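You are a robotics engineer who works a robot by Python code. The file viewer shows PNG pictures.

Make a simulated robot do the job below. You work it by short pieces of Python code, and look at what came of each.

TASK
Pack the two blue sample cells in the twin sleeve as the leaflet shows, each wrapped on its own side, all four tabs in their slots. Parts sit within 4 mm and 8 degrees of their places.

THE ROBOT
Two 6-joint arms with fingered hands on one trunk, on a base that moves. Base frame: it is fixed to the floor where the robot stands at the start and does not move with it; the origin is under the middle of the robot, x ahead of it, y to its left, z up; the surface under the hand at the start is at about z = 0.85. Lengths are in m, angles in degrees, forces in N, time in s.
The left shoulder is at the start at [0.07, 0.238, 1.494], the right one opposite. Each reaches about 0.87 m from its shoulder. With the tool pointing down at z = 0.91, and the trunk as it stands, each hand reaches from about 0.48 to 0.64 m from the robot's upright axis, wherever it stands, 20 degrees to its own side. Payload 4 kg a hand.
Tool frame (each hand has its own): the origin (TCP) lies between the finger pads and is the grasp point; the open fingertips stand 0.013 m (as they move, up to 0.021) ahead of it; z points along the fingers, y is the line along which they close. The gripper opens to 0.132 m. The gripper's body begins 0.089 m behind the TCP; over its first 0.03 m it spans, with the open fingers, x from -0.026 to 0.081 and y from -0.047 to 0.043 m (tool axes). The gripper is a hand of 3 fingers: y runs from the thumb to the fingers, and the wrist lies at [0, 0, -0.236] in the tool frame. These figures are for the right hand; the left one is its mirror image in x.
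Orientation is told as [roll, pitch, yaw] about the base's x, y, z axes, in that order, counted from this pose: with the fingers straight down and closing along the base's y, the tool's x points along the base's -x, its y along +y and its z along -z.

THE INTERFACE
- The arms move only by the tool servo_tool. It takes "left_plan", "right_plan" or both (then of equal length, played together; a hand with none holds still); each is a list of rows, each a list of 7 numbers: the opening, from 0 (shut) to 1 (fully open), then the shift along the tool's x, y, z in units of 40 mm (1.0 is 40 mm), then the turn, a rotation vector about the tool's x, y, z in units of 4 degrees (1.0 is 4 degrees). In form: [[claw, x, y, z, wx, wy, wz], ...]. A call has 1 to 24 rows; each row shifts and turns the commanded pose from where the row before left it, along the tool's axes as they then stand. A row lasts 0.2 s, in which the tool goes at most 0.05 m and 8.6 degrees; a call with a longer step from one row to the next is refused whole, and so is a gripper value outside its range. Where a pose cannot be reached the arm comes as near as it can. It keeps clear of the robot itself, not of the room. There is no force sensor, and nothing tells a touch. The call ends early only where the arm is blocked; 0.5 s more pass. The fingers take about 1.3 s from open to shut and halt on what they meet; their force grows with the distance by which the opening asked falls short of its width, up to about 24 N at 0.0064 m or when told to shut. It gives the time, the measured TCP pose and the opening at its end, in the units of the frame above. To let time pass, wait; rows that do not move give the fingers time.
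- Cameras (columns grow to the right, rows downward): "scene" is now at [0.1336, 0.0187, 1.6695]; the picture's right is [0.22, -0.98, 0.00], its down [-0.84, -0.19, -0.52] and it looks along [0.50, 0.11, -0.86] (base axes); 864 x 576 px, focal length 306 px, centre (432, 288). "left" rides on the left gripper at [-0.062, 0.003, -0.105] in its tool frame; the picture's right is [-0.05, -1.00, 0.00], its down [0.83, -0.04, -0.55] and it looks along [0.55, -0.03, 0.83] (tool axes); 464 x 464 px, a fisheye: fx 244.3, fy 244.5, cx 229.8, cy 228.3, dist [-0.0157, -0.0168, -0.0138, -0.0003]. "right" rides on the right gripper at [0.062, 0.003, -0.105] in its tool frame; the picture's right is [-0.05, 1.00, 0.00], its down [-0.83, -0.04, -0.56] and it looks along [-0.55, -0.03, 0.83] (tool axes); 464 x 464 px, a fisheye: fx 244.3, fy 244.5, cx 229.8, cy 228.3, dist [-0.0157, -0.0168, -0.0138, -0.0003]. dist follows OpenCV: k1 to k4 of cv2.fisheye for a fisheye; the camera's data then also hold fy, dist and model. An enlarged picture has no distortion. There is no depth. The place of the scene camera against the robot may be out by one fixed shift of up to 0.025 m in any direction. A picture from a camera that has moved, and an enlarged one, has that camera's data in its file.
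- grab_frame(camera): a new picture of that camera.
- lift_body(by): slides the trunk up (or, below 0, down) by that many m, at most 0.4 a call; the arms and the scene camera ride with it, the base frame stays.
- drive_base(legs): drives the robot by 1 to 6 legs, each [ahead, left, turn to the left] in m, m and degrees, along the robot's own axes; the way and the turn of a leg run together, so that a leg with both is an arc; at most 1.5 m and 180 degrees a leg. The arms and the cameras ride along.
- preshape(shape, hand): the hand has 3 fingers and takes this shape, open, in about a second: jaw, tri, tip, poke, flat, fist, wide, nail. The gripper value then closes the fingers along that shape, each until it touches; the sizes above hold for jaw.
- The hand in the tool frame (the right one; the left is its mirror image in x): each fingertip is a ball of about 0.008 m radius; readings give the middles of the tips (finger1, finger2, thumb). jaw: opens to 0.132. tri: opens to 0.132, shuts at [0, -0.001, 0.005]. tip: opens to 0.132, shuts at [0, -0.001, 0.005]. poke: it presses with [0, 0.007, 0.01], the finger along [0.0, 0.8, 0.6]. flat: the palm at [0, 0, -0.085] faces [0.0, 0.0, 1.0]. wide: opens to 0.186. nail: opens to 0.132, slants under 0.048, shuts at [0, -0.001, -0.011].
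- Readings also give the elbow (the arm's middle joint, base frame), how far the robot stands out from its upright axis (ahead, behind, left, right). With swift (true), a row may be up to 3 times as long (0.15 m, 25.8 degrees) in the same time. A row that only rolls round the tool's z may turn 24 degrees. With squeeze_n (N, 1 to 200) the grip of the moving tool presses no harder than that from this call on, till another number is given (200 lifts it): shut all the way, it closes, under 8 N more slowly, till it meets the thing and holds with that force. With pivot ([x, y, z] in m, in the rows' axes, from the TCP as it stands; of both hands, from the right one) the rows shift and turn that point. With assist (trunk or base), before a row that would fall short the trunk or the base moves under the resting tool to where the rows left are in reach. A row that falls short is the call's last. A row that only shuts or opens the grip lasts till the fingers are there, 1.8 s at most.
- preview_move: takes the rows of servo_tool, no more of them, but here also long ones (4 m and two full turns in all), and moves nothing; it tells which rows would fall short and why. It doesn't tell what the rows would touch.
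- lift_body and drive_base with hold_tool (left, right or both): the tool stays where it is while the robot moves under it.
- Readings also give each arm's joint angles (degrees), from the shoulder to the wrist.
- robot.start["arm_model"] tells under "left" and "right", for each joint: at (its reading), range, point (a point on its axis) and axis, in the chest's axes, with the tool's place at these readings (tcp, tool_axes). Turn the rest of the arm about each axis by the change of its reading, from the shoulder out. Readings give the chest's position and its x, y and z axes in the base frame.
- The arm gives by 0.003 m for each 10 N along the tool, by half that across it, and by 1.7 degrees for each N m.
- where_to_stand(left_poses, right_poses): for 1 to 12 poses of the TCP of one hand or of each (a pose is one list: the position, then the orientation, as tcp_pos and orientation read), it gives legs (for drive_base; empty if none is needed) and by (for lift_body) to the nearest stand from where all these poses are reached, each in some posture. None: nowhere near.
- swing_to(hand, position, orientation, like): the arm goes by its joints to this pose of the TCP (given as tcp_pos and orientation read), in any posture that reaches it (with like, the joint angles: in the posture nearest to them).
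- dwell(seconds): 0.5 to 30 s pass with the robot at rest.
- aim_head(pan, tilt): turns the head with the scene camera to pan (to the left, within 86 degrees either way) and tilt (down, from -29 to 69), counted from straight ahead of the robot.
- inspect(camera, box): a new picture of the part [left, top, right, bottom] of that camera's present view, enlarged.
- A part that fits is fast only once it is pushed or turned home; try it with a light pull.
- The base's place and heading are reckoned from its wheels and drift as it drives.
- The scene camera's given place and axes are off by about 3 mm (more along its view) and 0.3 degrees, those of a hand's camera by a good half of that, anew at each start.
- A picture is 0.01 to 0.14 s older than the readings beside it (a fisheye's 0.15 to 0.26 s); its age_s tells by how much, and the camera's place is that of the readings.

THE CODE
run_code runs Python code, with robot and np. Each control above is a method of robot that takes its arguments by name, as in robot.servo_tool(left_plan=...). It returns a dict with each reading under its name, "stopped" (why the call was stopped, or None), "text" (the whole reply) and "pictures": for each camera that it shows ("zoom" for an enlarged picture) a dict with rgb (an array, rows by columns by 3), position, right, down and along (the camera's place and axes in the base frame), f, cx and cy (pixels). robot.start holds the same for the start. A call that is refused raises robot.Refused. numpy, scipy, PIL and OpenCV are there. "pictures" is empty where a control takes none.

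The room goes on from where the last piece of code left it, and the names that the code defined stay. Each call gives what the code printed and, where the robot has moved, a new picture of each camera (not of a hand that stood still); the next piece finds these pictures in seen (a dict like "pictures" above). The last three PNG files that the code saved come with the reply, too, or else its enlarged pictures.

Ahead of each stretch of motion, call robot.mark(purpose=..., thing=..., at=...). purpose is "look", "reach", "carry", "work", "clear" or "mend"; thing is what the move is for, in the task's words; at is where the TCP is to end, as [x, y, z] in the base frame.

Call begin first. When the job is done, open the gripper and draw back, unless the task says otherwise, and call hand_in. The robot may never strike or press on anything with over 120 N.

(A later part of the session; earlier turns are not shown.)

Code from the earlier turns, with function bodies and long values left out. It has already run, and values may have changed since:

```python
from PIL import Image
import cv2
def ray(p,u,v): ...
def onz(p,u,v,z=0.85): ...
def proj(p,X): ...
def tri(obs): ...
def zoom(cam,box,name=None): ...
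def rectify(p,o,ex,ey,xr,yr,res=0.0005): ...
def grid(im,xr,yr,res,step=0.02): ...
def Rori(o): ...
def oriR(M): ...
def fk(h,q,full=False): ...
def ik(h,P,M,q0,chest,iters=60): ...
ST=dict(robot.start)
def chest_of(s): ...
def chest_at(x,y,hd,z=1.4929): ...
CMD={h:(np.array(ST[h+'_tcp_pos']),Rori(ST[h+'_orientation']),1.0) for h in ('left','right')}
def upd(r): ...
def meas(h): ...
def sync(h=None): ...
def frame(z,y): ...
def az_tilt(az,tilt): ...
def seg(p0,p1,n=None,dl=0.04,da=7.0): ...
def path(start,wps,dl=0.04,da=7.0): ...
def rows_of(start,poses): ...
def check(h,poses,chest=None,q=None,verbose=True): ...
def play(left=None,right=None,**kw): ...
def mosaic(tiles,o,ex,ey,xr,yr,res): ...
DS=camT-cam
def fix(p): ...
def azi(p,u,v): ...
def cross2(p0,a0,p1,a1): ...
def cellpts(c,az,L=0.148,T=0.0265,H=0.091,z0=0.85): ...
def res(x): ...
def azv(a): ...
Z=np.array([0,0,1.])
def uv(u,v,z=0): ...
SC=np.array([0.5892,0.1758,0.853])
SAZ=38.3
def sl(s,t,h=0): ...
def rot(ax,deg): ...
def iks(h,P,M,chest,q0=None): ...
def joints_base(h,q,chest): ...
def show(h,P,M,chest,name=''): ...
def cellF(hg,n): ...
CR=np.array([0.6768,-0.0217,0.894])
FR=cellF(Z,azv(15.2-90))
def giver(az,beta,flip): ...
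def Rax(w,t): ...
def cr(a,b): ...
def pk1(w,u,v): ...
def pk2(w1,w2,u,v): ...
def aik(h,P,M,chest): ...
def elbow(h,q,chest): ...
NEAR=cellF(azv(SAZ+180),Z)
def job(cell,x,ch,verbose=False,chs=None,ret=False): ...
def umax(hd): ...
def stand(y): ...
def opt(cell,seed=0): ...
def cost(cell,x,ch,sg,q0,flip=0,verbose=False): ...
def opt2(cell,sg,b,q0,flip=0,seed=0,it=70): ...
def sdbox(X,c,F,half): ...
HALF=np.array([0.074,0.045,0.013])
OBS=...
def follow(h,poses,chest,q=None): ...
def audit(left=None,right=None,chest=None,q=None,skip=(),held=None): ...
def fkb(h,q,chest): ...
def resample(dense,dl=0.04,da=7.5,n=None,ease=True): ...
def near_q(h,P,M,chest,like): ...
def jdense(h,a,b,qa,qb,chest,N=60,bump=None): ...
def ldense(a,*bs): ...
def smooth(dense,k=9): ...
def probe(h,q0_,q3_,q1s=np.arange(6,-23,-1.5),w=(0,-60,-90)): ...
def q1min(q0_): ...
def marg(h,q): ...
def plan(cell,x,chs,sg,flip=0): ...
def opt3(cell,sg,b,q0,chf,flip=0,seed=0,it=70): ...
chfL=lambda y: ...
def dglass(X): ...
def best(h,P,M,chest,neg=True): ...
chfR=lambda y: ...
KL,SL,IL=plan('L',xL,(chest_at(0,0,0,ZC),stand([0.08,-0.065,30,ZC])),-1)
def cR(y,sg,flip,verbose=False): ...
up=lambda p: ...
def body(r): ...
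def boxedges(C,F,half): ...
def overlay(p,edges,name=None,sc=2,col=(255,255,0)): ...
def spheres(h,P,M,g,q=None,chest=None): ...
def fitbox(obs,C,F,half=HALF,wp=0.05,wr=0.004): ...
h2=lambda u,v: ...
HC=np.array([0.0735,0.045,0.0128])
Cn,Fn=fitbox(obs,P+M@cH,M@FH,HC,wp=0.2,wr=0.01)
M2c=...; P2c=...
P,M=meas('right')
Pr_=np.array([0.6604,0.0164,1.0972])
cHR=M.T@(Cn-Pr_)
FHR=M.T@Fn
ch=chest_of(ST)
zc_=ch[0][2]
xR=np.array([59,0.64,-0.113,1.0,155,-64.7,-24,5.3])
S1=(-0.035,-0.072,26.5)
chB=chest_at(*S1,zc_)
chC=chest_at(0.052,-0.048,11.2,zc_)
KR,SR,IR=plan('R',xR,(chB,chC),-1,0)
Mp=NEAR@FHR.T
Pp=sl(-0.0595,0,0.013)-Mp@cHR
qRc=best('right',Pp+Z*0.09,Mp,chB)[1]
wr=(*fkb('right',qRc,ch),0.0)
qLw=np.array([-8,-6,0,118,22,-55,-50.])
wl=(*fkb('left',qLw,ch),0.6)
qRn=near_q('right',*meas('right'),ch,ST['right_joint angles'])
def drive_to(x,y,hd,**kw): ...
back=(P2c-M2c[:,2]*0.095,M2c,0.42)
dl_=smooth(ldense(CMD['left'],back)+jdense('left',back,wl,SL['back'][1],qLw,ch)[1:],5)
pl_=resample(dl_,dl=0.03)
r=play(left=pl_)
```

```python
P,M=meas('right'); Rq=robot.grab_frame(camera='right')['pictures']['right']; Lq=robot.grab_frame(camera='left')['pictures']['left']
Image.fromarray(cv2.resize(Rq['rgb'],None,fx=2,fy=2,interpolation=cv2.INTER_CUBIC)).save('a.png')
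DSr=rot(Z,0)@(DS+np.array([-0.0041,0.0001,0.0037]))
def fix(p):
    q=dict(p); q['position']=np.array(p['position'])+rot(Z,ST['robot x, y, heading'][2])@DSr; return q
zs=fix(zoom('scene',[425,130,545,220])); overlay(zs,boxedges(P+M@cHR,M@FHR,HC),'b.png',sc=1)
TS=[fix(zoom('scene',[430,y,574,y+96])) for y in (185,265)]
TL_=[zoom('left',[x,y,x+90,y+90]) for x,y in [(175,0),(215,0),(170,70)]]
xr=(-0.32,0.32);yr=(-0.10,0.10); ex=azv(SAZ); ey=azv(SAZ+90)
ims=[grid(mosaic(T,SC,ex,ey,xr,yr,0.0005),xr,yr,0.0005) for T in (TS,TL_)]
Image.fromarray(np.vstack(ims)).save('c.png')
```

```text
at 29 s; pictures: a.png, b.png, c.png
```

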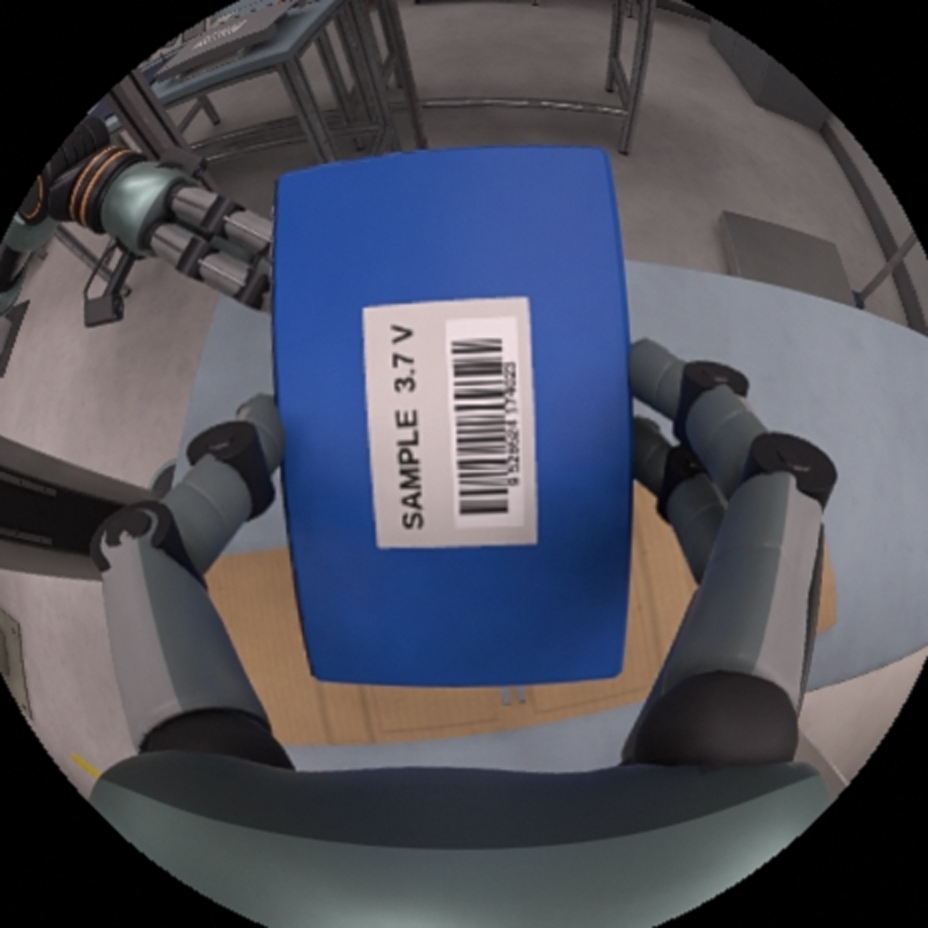

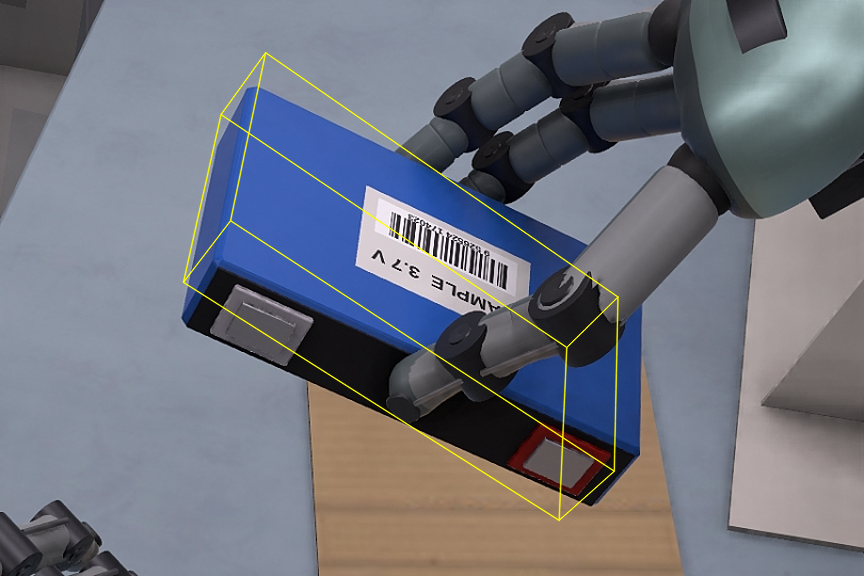

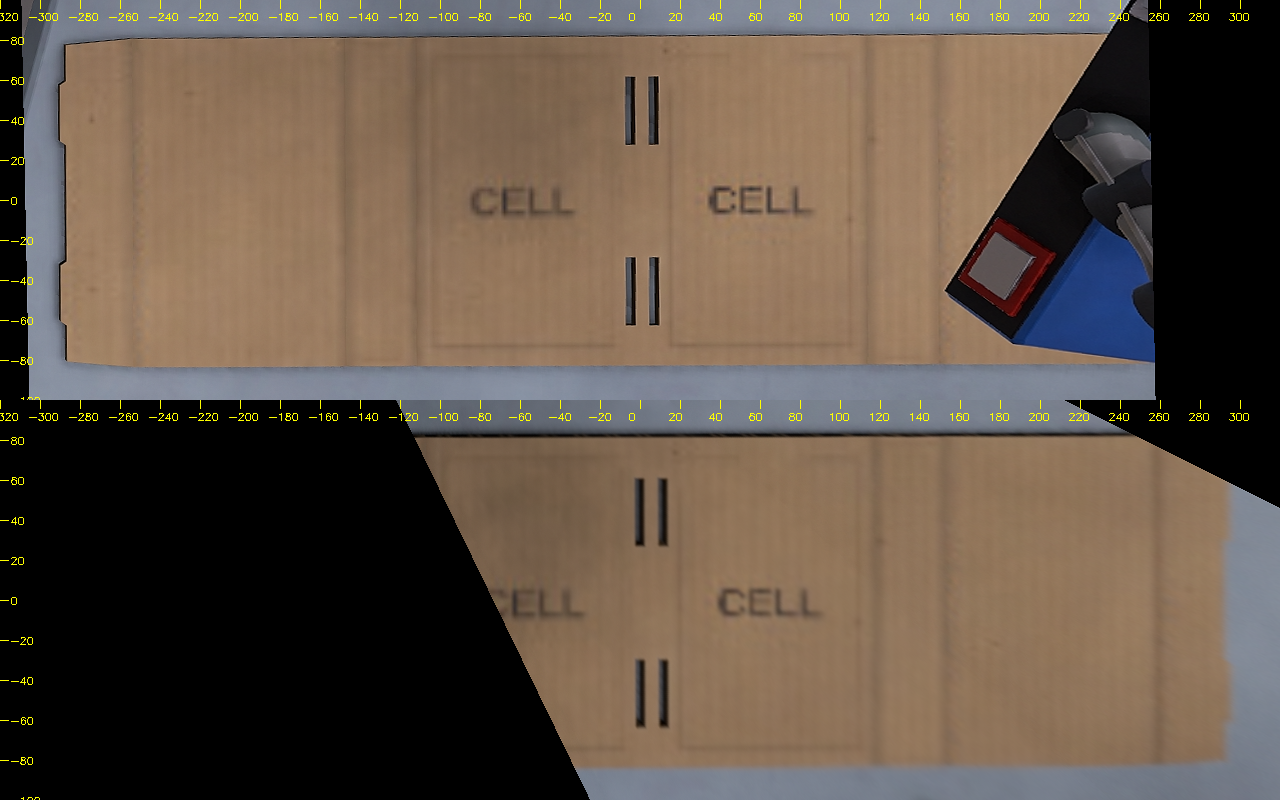

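```python
obs=[(Rq,h2(276,177),(1,1,1)),(Rq,h2(607,148),(1,-1,1)),(Rq,h2(623,678),(-1,-1,1)),(Rq,h2(310,678),(-1,1,1)),
     (zs,(249,86),(1,-1,1)),(zs,(222,259),(1,1,1)),(zs,(182,323),(1,1,-1)),(zs,(641,454),(-1,1,1)),(zs,(593,507),(-1,1,-1))]
Cn,Fn=fitbox(obs[:4],P+M@cHR,M@FHR,HC,wp=0.02,wr=0.001)
print([((P+M@np.array(t)-Cn)@Fn*1000).round(1) for t in ST['right_fingertips']])
Cn,Fn=fitbox(obs,P+M@cHR,M@FHR,HC,wp=0.02,wr=0.001)
print([((P+M@np.array(t)-Cn)@Fn*1000).round(1) for t in ST['right_fingertips']])
cH2=M.T@(Cn-P); FH2=M.T@Fn; print(cH2,FH2,np.degrees(np.arccos(-FH2[2,2])))
lab=[(np.array(Rq['position'])+ray(Rq,*h2(*p))*(((Cn+Fn[:,2]*0.0133-Rq['position'])@Fn[:,2])/(ray(Rq,*h2(*p))@Fn[:,2]))-Cn)@Fn for p in [(363,307),(528,297),(537,544),(377,547)]]
print(np.array(lab)*1000)
ch=chest_of(ST); SAZ=38.5; SC=SC+azv(SAZ)*0.0015; NEAR=cellF(azv(SAZ+180),Z); FAR=cellF(azv(SAZ),Z)
Mp=NEAR@FH2.T; Pp=sl(-0.0595,0,0.0133)-Mp@cH2
print(best('right',Pp,Mp,ch),best('right',Pp+Z*0.03,Mp,ch))
```

```text
fit shift mm [-0.2 -0.1 -2.7] turn [-6.7 -6.7 -0.3] res [0.8 0.7 0.9 1. ]
[array([ 11. , -51.4,   7.9]), array([-10.5, -52.5,  -4.1]), array([-0.4, 50.5,  7.9])]
fit shift mm [ 0.9 -2.1 -2.5] turn [-6.6 -4.7  0.9] res [1.1 1.1 1.  3.9 0.4 2.1 0.9 1.3 1.1]
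[array([ 12.9, -51.3,   8.5]), array([ -8.8, -52.7,  -3.1]), array([ 2.2, 50.6,  5.1])]
[-0.0039 -0.0012  0.0071] [[ 0.8991 -0.0134  0.4376]
 [-0.0084 -0.9999 -0.0134]
 [ 0.4377  0.0084 -0.8991]] 25.963401430891064
[[ 32.3091  19.5544  13.3   ]
 [ 32.0498 -20.428   13.3   ]
 [-28.5931 -20.0561  13.3   ]
 [-27.6696  20.3544  13.3   ]]
(np.float64(11.038194491472638), array([ 47.2953,  -6.7115,   0.    ,  35.7688,  21.1711, -87.0359,
        -7.7942])) (np.float64(16.99504929070169), array([ 45.6058,  -7.03  ,   0.    ,  44.2786,  20.8204, -93.3752,
        -5.2416]))
at 29 s; pictures: none, as the robot has not moved
```

```python
del OBS['cellL']
tgt=(Pp+Z*0.016,Mp,0.0)
d=jdense('right',CMD['right'],(Pp+Z*0.05,Mp,0.0),ST['right_joint angles'],best('right',Pp+Z*0.05,Mp,ch)[1],ch)
d=smooth(d+ldense(d[-1],tgt)[1:],8); ps=resample(d,dl=0.025,da=6)
audit(None,ps,held=('right',cH2,FH2))
robot.mark(purpose='carry',thing='left blue sample cell',at=list(map(float,Pp)))
r=play(right=ps); print(ST['right_fingertips'])
P,M=meas('right'); Rq=robot.grab_frame(camera='right')['pictures']['right']
def sleeve_edges():
    E=[]
    def rect(s0,s1,t0,t1): 
        p=[sl(s0,t0),sl(s1,t0),sl(s1,t1),sl(s0,t1)]; return [(p[i],p[(i+1)%4]) for i in range(4)]
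    E+=rect(-0.1125,0.1125,-0.082,0.082)
    for a in(-1,1):
        for b in(-1,1): E+=rect(a*0.0034,a*0.0084,b*0.028,b*0.062)
        E+=[(sl(a*s_,-0.082),sl(a*s_,0.082)) for s_ in (0.1485,0.2545)]+[(sl(a*0.1125,b*0.082),sl(a*0.2545,b*0.082)) for b in(-1,1)]+[(sl(a*0.2875,-0.079),sl(a*0.2875,0.079))]
    return E
overlay(Rq,boxedges(P+M@cH2,M@FH2,HC)+sleeve_edges(),'a.png')
zs=fix(zoom('scene',[440,210,575,300])); overlay(zs,boxedges(P+M@cH2,M@FH2,HC)+sleeve_edges(),'b.png',sc=1.5)
```

```text
held {'table': np.float64(0.018), 'glass': np.float64(0.191), 'leaf': np.float64(0.171), 'leafback': np.float64(0.189), 'leafbase': np.float64(0.159), 'cellR': np.float64(0.092)}
right 11 rows; unreachable 0 margin 13.9 maxstep 4.0 end q [ 46.  -7.   0.  41.  21. -91.  -6.]
  clear {'table': 0.024, 'glass': 0.252, 'leaf': 0.109, 'leafback': 0.183, 'leafbase': 0.172, 'cellR': 0.075}
  arm-arm 0.108 at row 1
  held-other 0.04
right at [0.5439 0.1391 0.8892] err mm [-0.7 -1.7 -1.2] deg [ 0.1 -0.  -0.1] grip 0.083 t 31.3
[[0.0121, 0.0499, 0.0047], [-0.0116, 0.051, 0.0059], [-0.0004, -0.0519, 0.0039]]
at 31 s; pictures: scene, right, a.png, b.png
```

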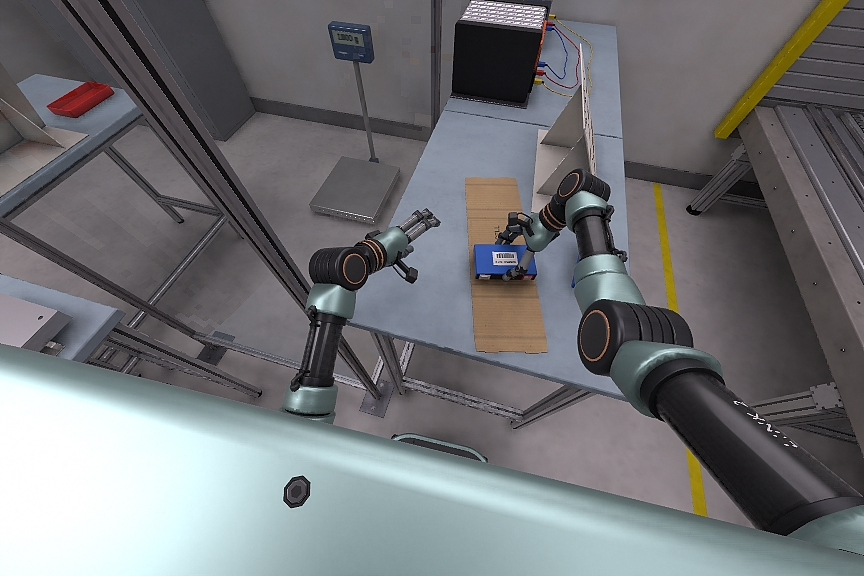

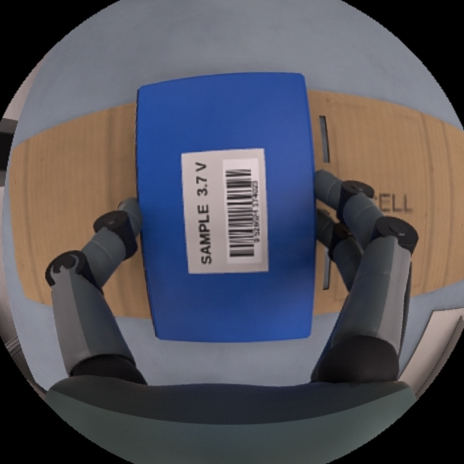

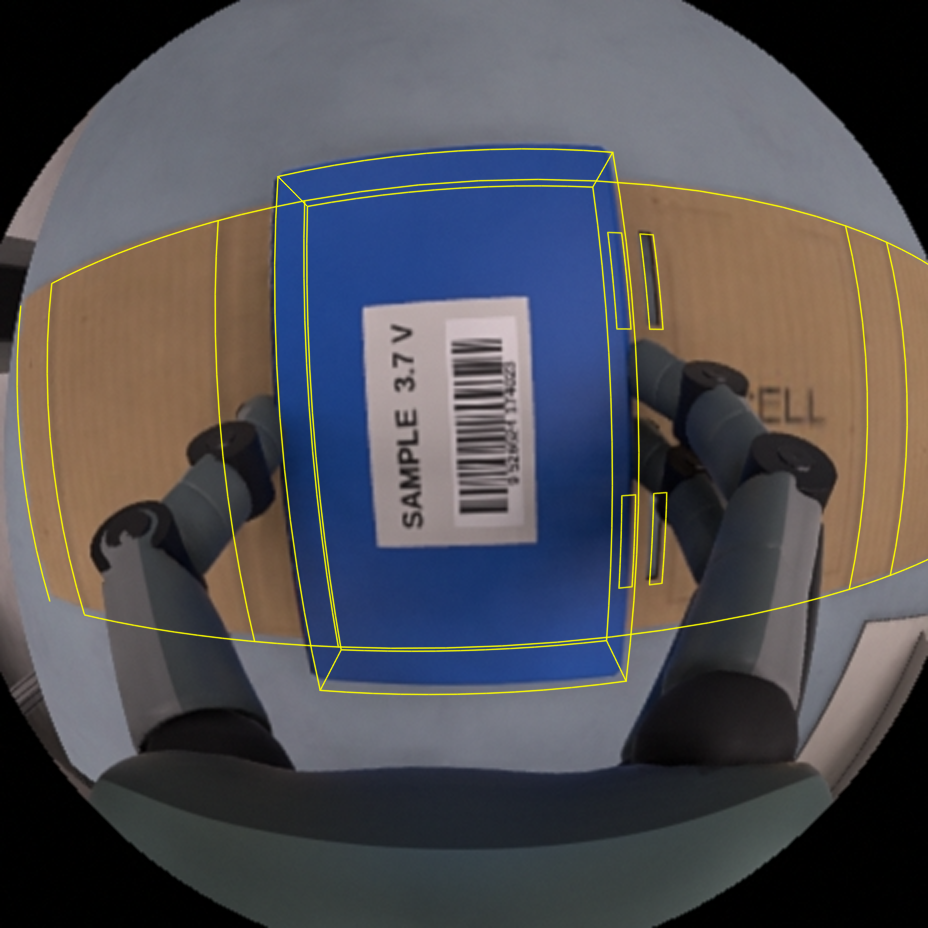

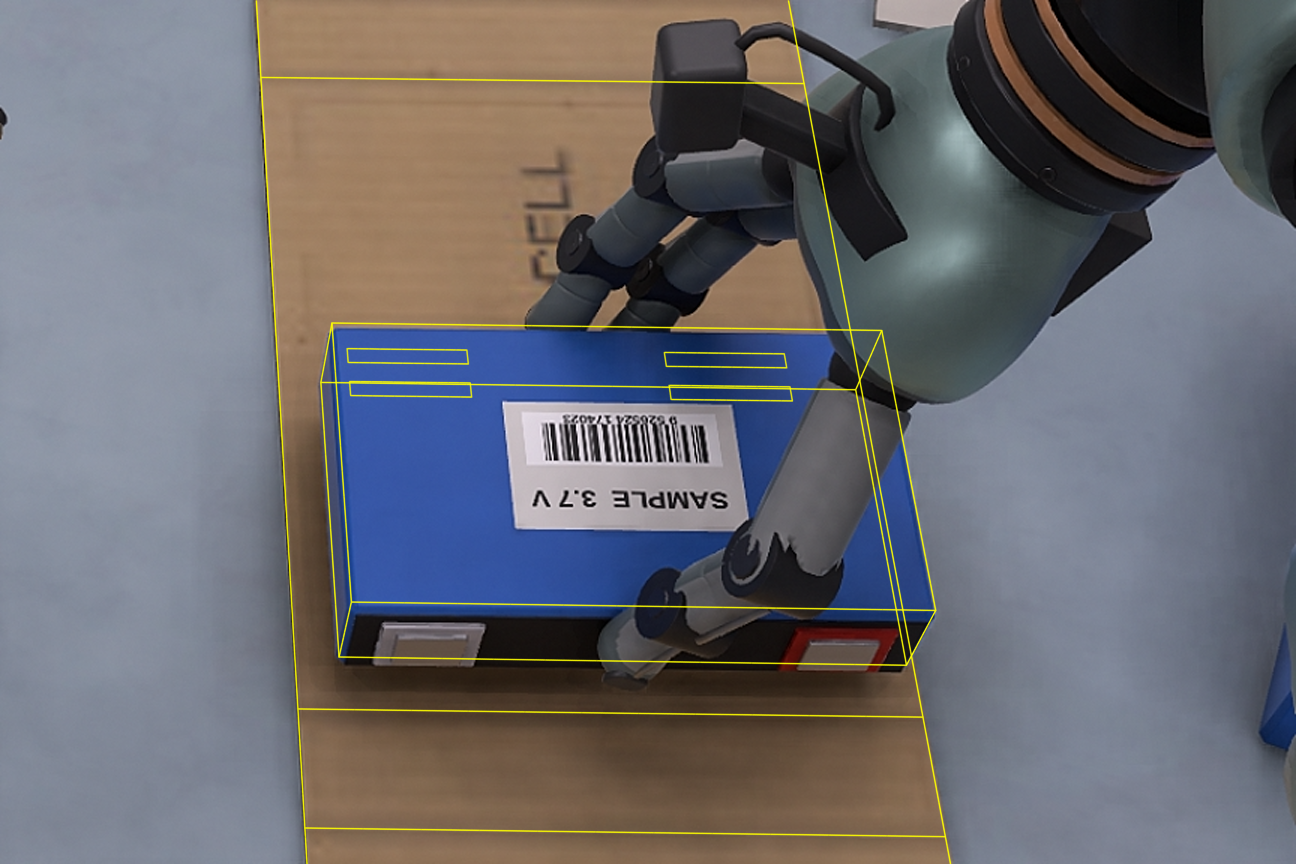

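```python
def to_sl(X): d=np.array(X)-SC; return np.array([d@azv(SAZ),d@azv(SAZ+90),d[2]])*1000
TRr=[zoom('right',[x,y,x+130,y+130]) for x in (40,130,220,300) for y in (50,140,230)]
ex=azv(SAZ); ey=azv(SAZ+90); xr=(-0.17,0.13); yr=(-0.1,0.1)
Cc=P+M@cH2; print(to_sl(Cc))
ims=[grid(mosaic(TRr,SC+Z*h_,ex,ey,xr,yr,0.0004),xr,yr,0.0004,0.01*2) for h_ in (0,Cc[2]-SC[2]+0.0133)]
ims2=[grid(mosaic([zs],SC+Z*h_,ex,ey,xr,yr,0.0004),xr,yr,0.0004,0.01*2) for h_ in (0,Cc[2]-SC[2]+0.0133)]
Image.fromarray(np.vstack([np.hstack(ims),np.hstack(ims2)])).save('a.png')
```

```text
[-61.0852  -0.9208  28.0805]
at 31 s; pictures: a.png
```

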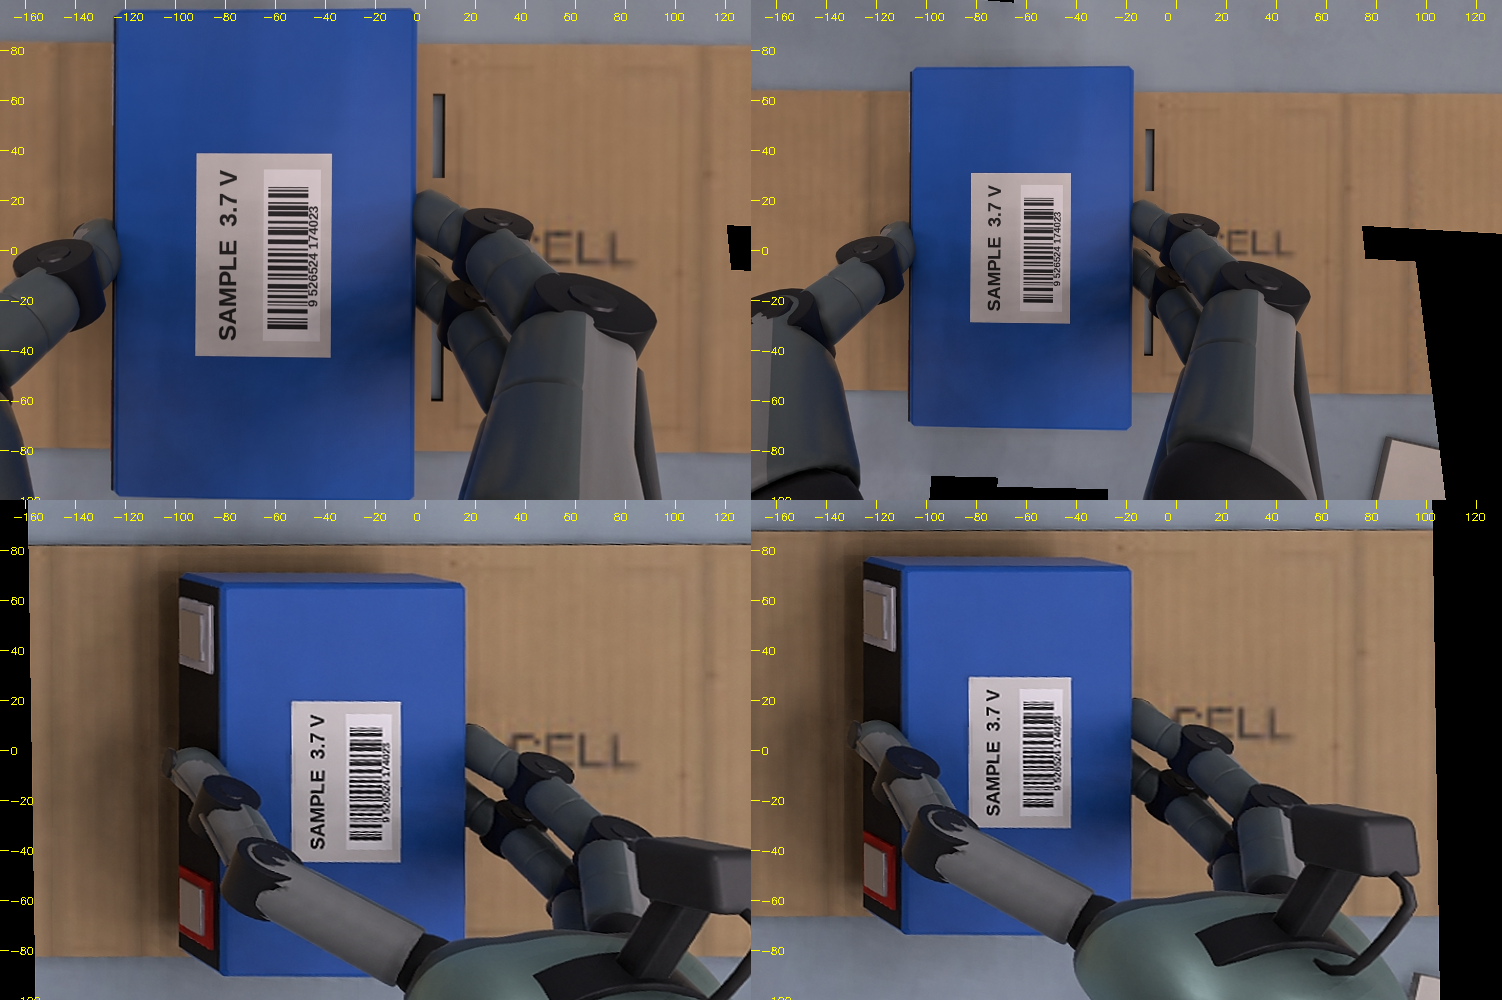

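```python
Pc,Mc_,_=CMD['right']; P1=Pc+ex*0.0024+ey*0.0004
r=play(right=[(P1-Z*h_,Mc_,0.0) for h_ in (0.006,0.012,0.016,0.0175)])
P,M=meas('right'); print(to_sl(P+M@cH2),ST['right_fingertips'])
def check_cell(cam_tiles,zs,name,xr=(-0.17,0.13),yr=(-0.1,0.1),h=0.0266):
    rows=[np.hstack([grid(mosaic(T,SC+Z*h_,ex,ey,xr,yr,0.0004),xr,yr,0.0004,0.02) for h_ in (0,h)]) for T in (cam_tiles,zs) if T]
    Image.fromarray(np.vstack(rows)).save(name)
TRr=[zoom('right',[x,y,x+130,y+130]) for x in (40,130,220,300) for y in (50,140,230)]
zs=fix(zoom('scene',[440,210,575,300])); check_cell(TRr,[zs],'a.png')
```

```text
right at [0.5443 0.142  0.8754] err mm [-1.9 -0.6  2.5] deg [0.  0.4 0. ] grip 0.083 t 32.4
[-59.0168   1.1272  14.2873] [[0.0121, 0.0499, 0.0047], [-0.0116, 0.051, 0.0059], [-0.0004, -0.0519, 0.0039]]
at 32 s; pictures: scene, right, a.png
```

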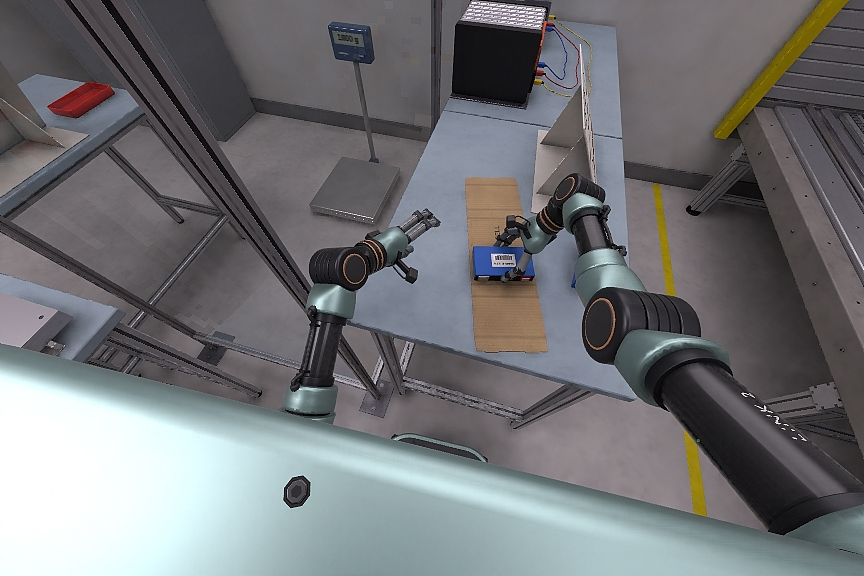

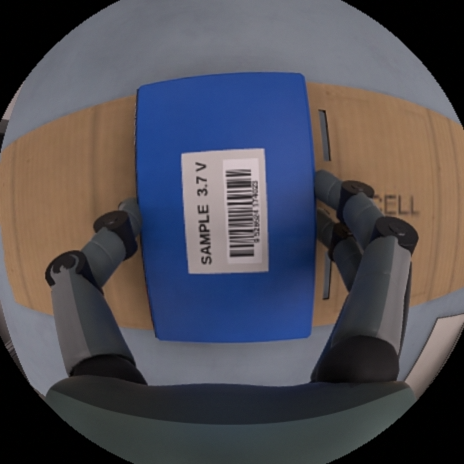

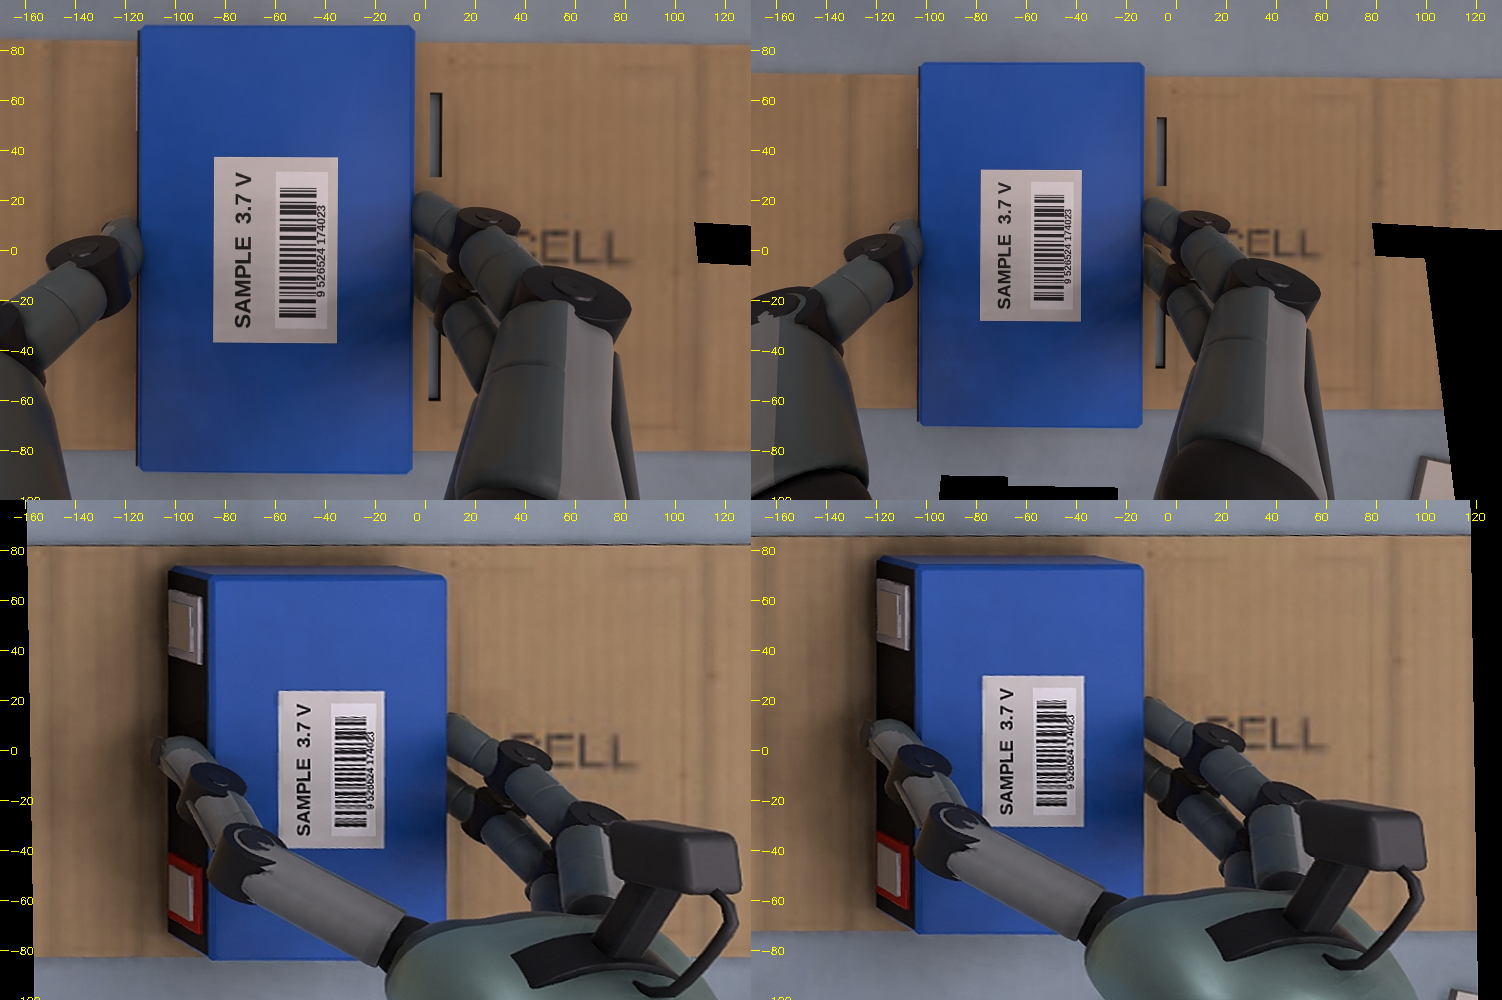

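```python
Pc,Mc_,_=CMD['right']; P1=Pc-ex*0.0026-ey*0.0003
r=play(right=[(Pc+Z*0.006,Mc_,0.0),(P1+Z*0.006,Mc_,0.0),(P1+Z*0.003,Mc_,0.0),(P1+Z*0.0005,Mc_,0.0)])
P,M=meas('right'); print(to_sl(P+M@cH2),ST['right_fingertips'])
TRr=[zoom('right',[x,y,x+130,y+130]) for x in (40,130,220,300) for y in (50,140,230)]
zs=fix(zoom('scene',[440,210,575,300])); check_cell(TRr,[zs],'a.png')
```

```text
right at [0.5444 0.1406 0.8759] err mm [ 0.1 -0.2  2.5] deg [-0.1  0.3  0. ] grip 0.0828 t 33.5
[-59.8105  -0.059   14.7887] [[0.0121, 0.0499, 0.0047], [-0.0116, 0.051, 0.0059], [-0.0004, -0.0519, 0.0039]]
at 34 s; pictures: scene, a.png
```

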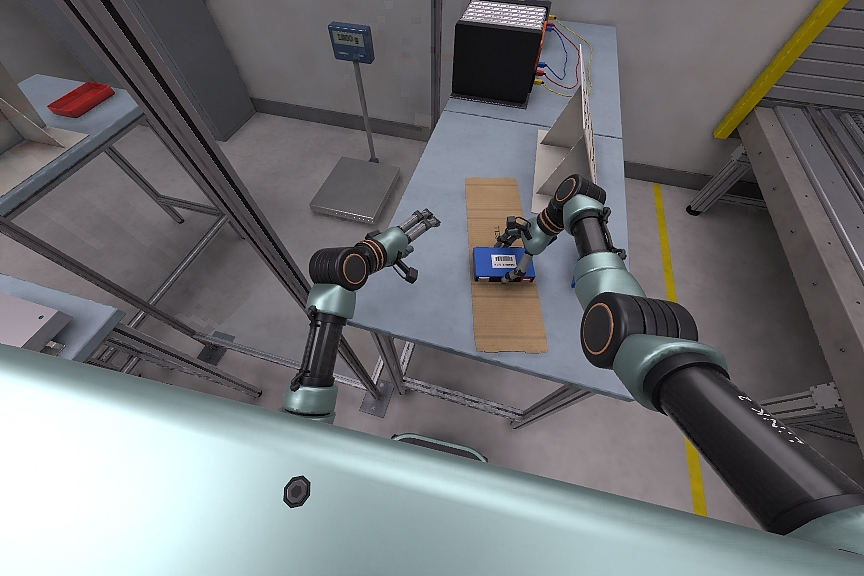

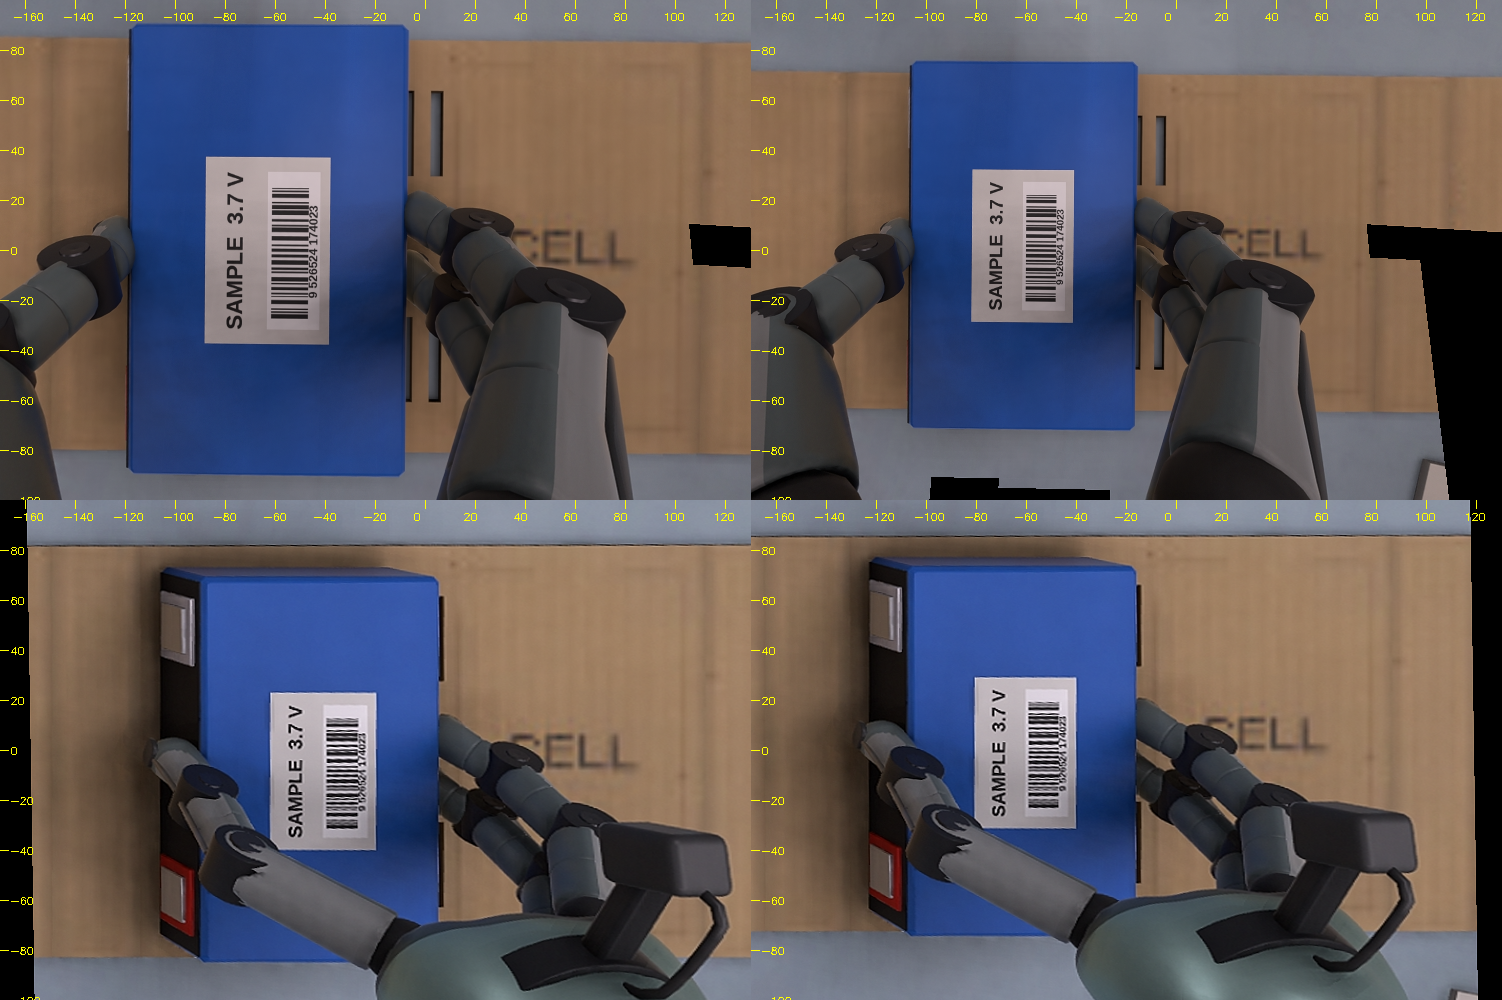

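```python
SC=SC-ex*0.0012
OBS['cellN']=(sl(-0.0594,0,0.0133),NEAR,HALF)
ch=chest_of(ST); zc_=ch[0][2]; chC=chest_at(0.052,-0.048,11.2,zc_)
xR=np.array([57,0.64,-0.113,1.005,155,-64.7,-24,3])
KR,SR,IR=plan('R',xR,(ch,chC),-1,0)
for k,v in SR.items(): print(k,round(v[0],1),v[1].round())
_,Pg,Mg=KR['pick']; preR=(Pg-Mg[:,2]*0.03+Z*0.065,Mg,0.5)
Pc,Mc_,_=CMD['right']; upP=(Pc+Z*0.05-Mc_[:,2]*0.01,Mc_,0.82)
d=ldense((Pc,Mc_,0.82),upP)+jdense('right',upP,preR,ST['right_joint angles'],SR['pre'][1],ch,bump=[3,0,0,8,0,0,0])[1:]
ps=resample(smooth(d,8),dl=0.035)
audit(None,ps); print(np.array([p[0] for p in ps]))
print(robot.preview_move(right_plan=rows_of(CMD['right'],ps))['text'])
```

```text
pre 15.9 [  1.  -4.   0. 109. -15. -54. -78.]
pick 22.6 [  5.  -2.   0.  91. -17. -41. -72.]
lift 21.7 [  6.  -2.   0. 101. -14. -51. -76.]
give 10.1 [  7.  -6.   0.  81.  92. -21.  15.]
back 25.7 [-10.  -1.   0.  99.  95. -22.  18.]
tpre 18.7 [ 36.  -8.   0.  60.  58. -71. -42.]
take 12.2 [ 44. -12.   0.  43.  58. -62. -49.]
above 15.3 [  46.  -11.    0.   52.  -10. -100. -146.]
place 15.3 [  46.  -11.    0.   42.  -10.  -90. -145.]
right 18 rows; unreachable 0 margin 13.1 maxstep 7.0 end q [  3.  -3.   0. 109. -14. -55. -78.]
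  clear {'table': 0.023, 'glass': 0.321, 'leaf': 0.104, 'leafback': 0.141, 'leafbase': 0.154, 'cellR': 0.029, 'cellN': 0.009}
  arm-arm 0.132 at row 0
[[ 0.5452  0.1398  0.8907]
 [ 0.55    0.1377  0.9242]
 [ 0.5652  0.1357  0.9354]
 [ 0.5777  0.1335  0.9418]
 [ 0.5931  0.1301  0.9486]
 [ 0.6085  0.1251  0.9564]
 [ 0.6225  0.1185  0.9649]
 [ 0.6347  0.1101  0.9736]
 [ 0.6448  0.0999  0.9818]
 [ 0.6526  0.0878  0.9889]
 [ 0.6578  0.074   0.9943]
 [ 0.6603  0.0588  0.9976]
 [ 0.6602  0.0424  0.9986]
 [ 0.6576  0.0254  0.9976]
 [ 0.6528  0.0083  0.9952]
 [ 0.6466 -0.0086  0.9921]
 [ 0.6391 -0.0252  0.9887]
 [ 0.6347 -0.0331  0.9873]]
every row is in reach
right fingertips at the last pose, as now bent (base frame): [[0.62, 0.014, 0.975], [0.633, 0.018, 0.995], [0.652, -0.082, 0.986]]
at 34 s; pictures: scene
```

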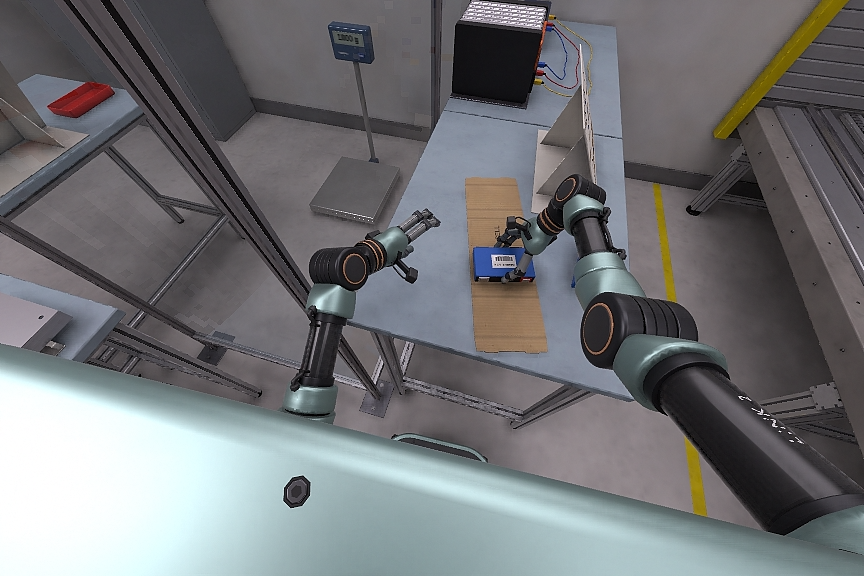

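```python
robot.mark(purpose='clear',thing='left blue sample cell',at=list(map(float,upP[0])))
r=play(right=[(Pc,Mc_,0.82)])
robot.mark(purpose='reach',thing='right blue sample cell',at=list(map(float,preR[0])))
r=play(right=ps)
zq=zoom('right',[130,130,330,330]); overlay(zq,boxedges(CR,FR,HALF),'a.png')
zs=fix(zoom('scene',[440,210,575,300])); 
Image.fromarray(np.hstack([grid(mosaic([zs],SC+Z*h_,ex,ey,(-0.17,0.13),(-0.1,0.1),0.0004),(-0.17,0.13),(-0.1,0.1),0.0004,0.02) for h_ in (0,0.0266)])).save('b.png')
```

```text
right at [0.5447 0.139  0.874 ] err mm [ 0.4 -1.8  0.6] deg [ 0.1 -0.1 -0. ] grip 0.1068 t 35.7
right at [ 0.6343 -0.0348  0.9895] err mm [-0.4 -1.7  2.2] deg [ 0.1  0.2 -0. ] grip 0.0656 t 39.7
at 40 s; pictures: scene, right, a.png, b.png
```

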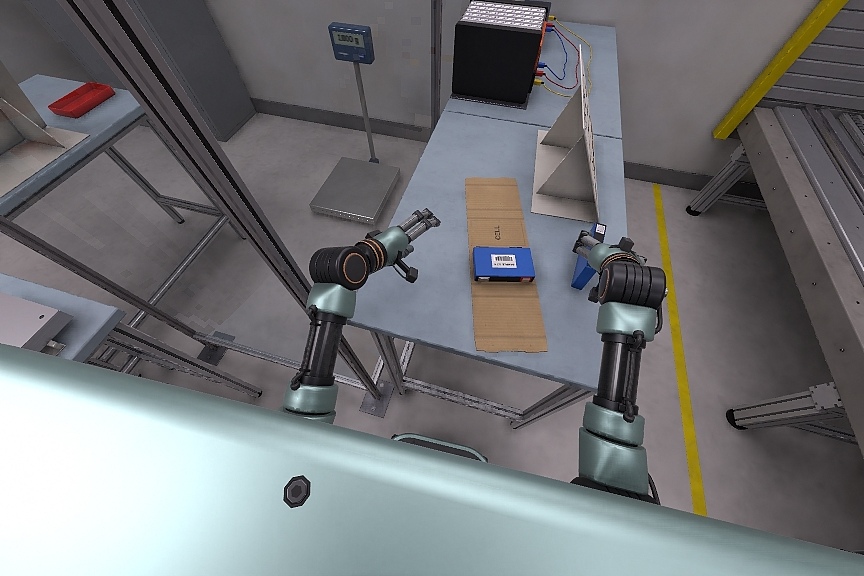

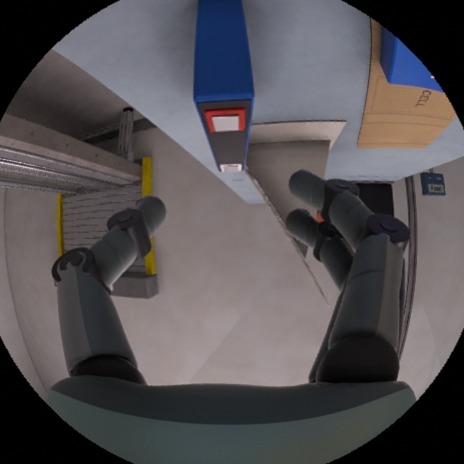

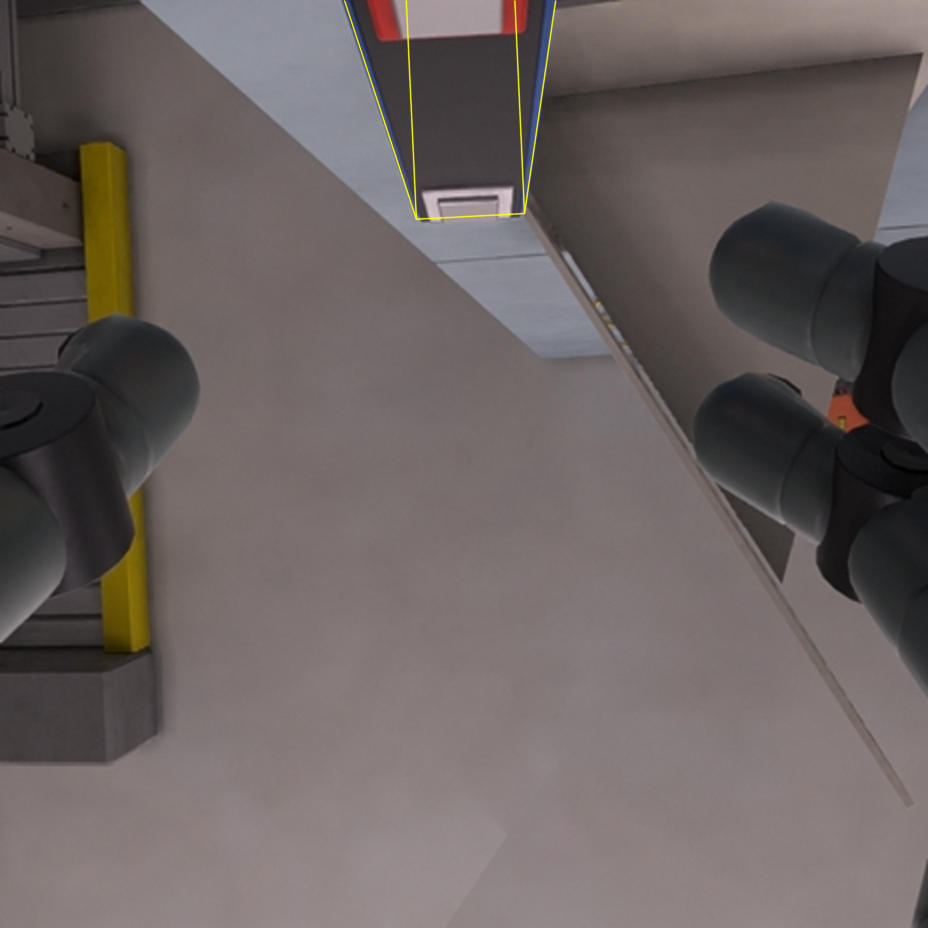

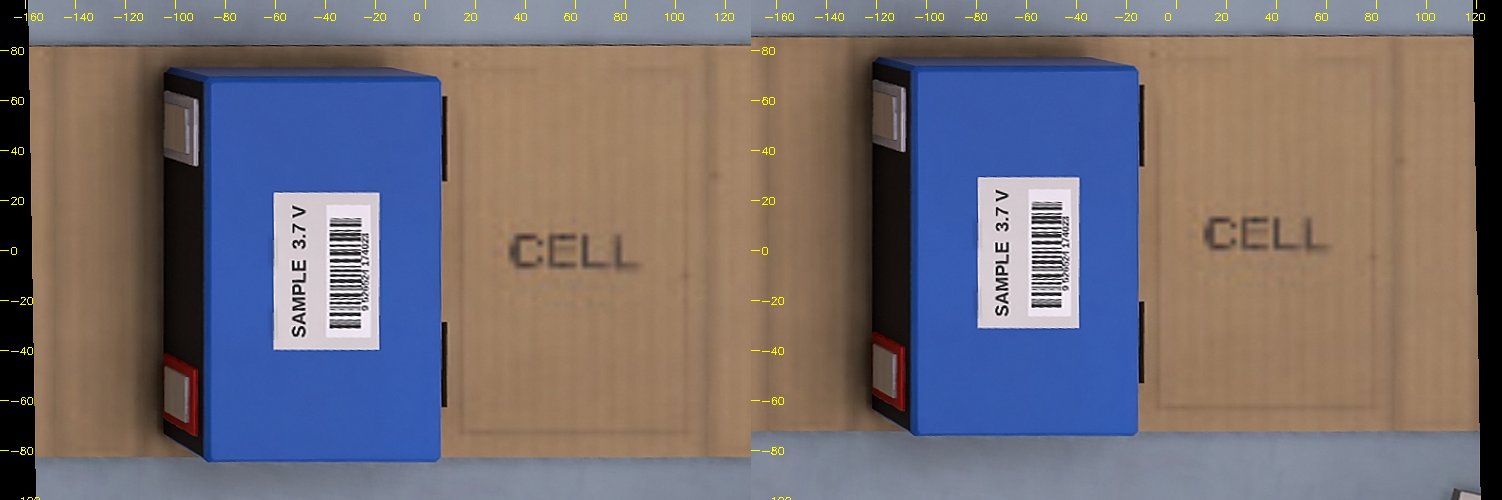

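```python
Rq=robot.grab_frame(camera='right')['pictures']['right']; overlay(Rq,boxedges(CR,FR,HALF),'a.png')
Pg=CR-Mg[:,2]*0.015
robot.mark(purpose='reach',thing='right blue sample cell',at=list(map(float,Pg)))
ps=resample(ldense(CMD['right'],(Pg,Mg,0.38)),dl=0.025)
audit(None,ps)
r=play(right=ps)
r=play(right=[(Pg,Mg,0.0)]); Pgr,Mgr=meas('right')
print(ST['right_fingertips'])
if 0.02<ST['right_grip_width']<0.03:
    robot.mark(purpose='carry',thing='right blue sample cell',at=list(map(float,Pg+Z*0.05)))
    r=play(right=[(Pg+Z*h_,Mg,0.0) for h_ in (0.008,0.025,0.05)])
    print(ST['right_fingertips'])
cH=Mgr.T@(CR-Pgr); FH=Mgr.T@FR; P,M=meas('right')
Rq=robot.grab_frame(camera='right')['pictures']['right']; overlay(Rq,boxedges(P+M@cH,M@FH,HC),'b.png')
zs=fix(zoom('scene',[545,200,665,290])); overlay(zs,boxedges(P+M@cH,M@FH,HC),'c.png',sc=1)
```

```text
right 5 rows; unreachable 0 margin 18.0 maxstep 5.0 end q [  6.  -1.   0.  88. -17. -40. -72.]
  clear {'table': 0.032, 'glass': 0.463, 'leaf': 0.15, 'leafback': 0.2, 'leafbase': 0.162, 'cellR': 0.012, 'cellN': 0.06}
  arm-arm 0.265 at row 3
right at [ 0.6654 -0.0261  0.9045] err mm [ 0.7 -1.1  2.3] deg [ 0.2  0.2 -0.1] grip 0.0489 t 41.2
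right at [ 0.6653 -0.0258  0.9043] err mm [ 0.6 -0.8  2.1] deg [0.2 0.3 0. ] grip 0.023 t 43.1
[[0.0123, 0.0212, 0.005], [-0.0119, 0.0213, 0.0053], [-0.0003, -0.0171, 0.0025]]
right at [ 0.6641 -0.0268  0.9522] err mm [-0.6 -1.8  0. ] deg [-0.1  0.2  0.2] grip 0.0227 t 44.8
[[0.0123, 0.0212, 0.005], [-0.0123, 0.0207, 0.0062], [-0.0003, -0.0171, 0.0025]]
at 45 s; pictures: scene, right, a.png, b.png, c.png
```

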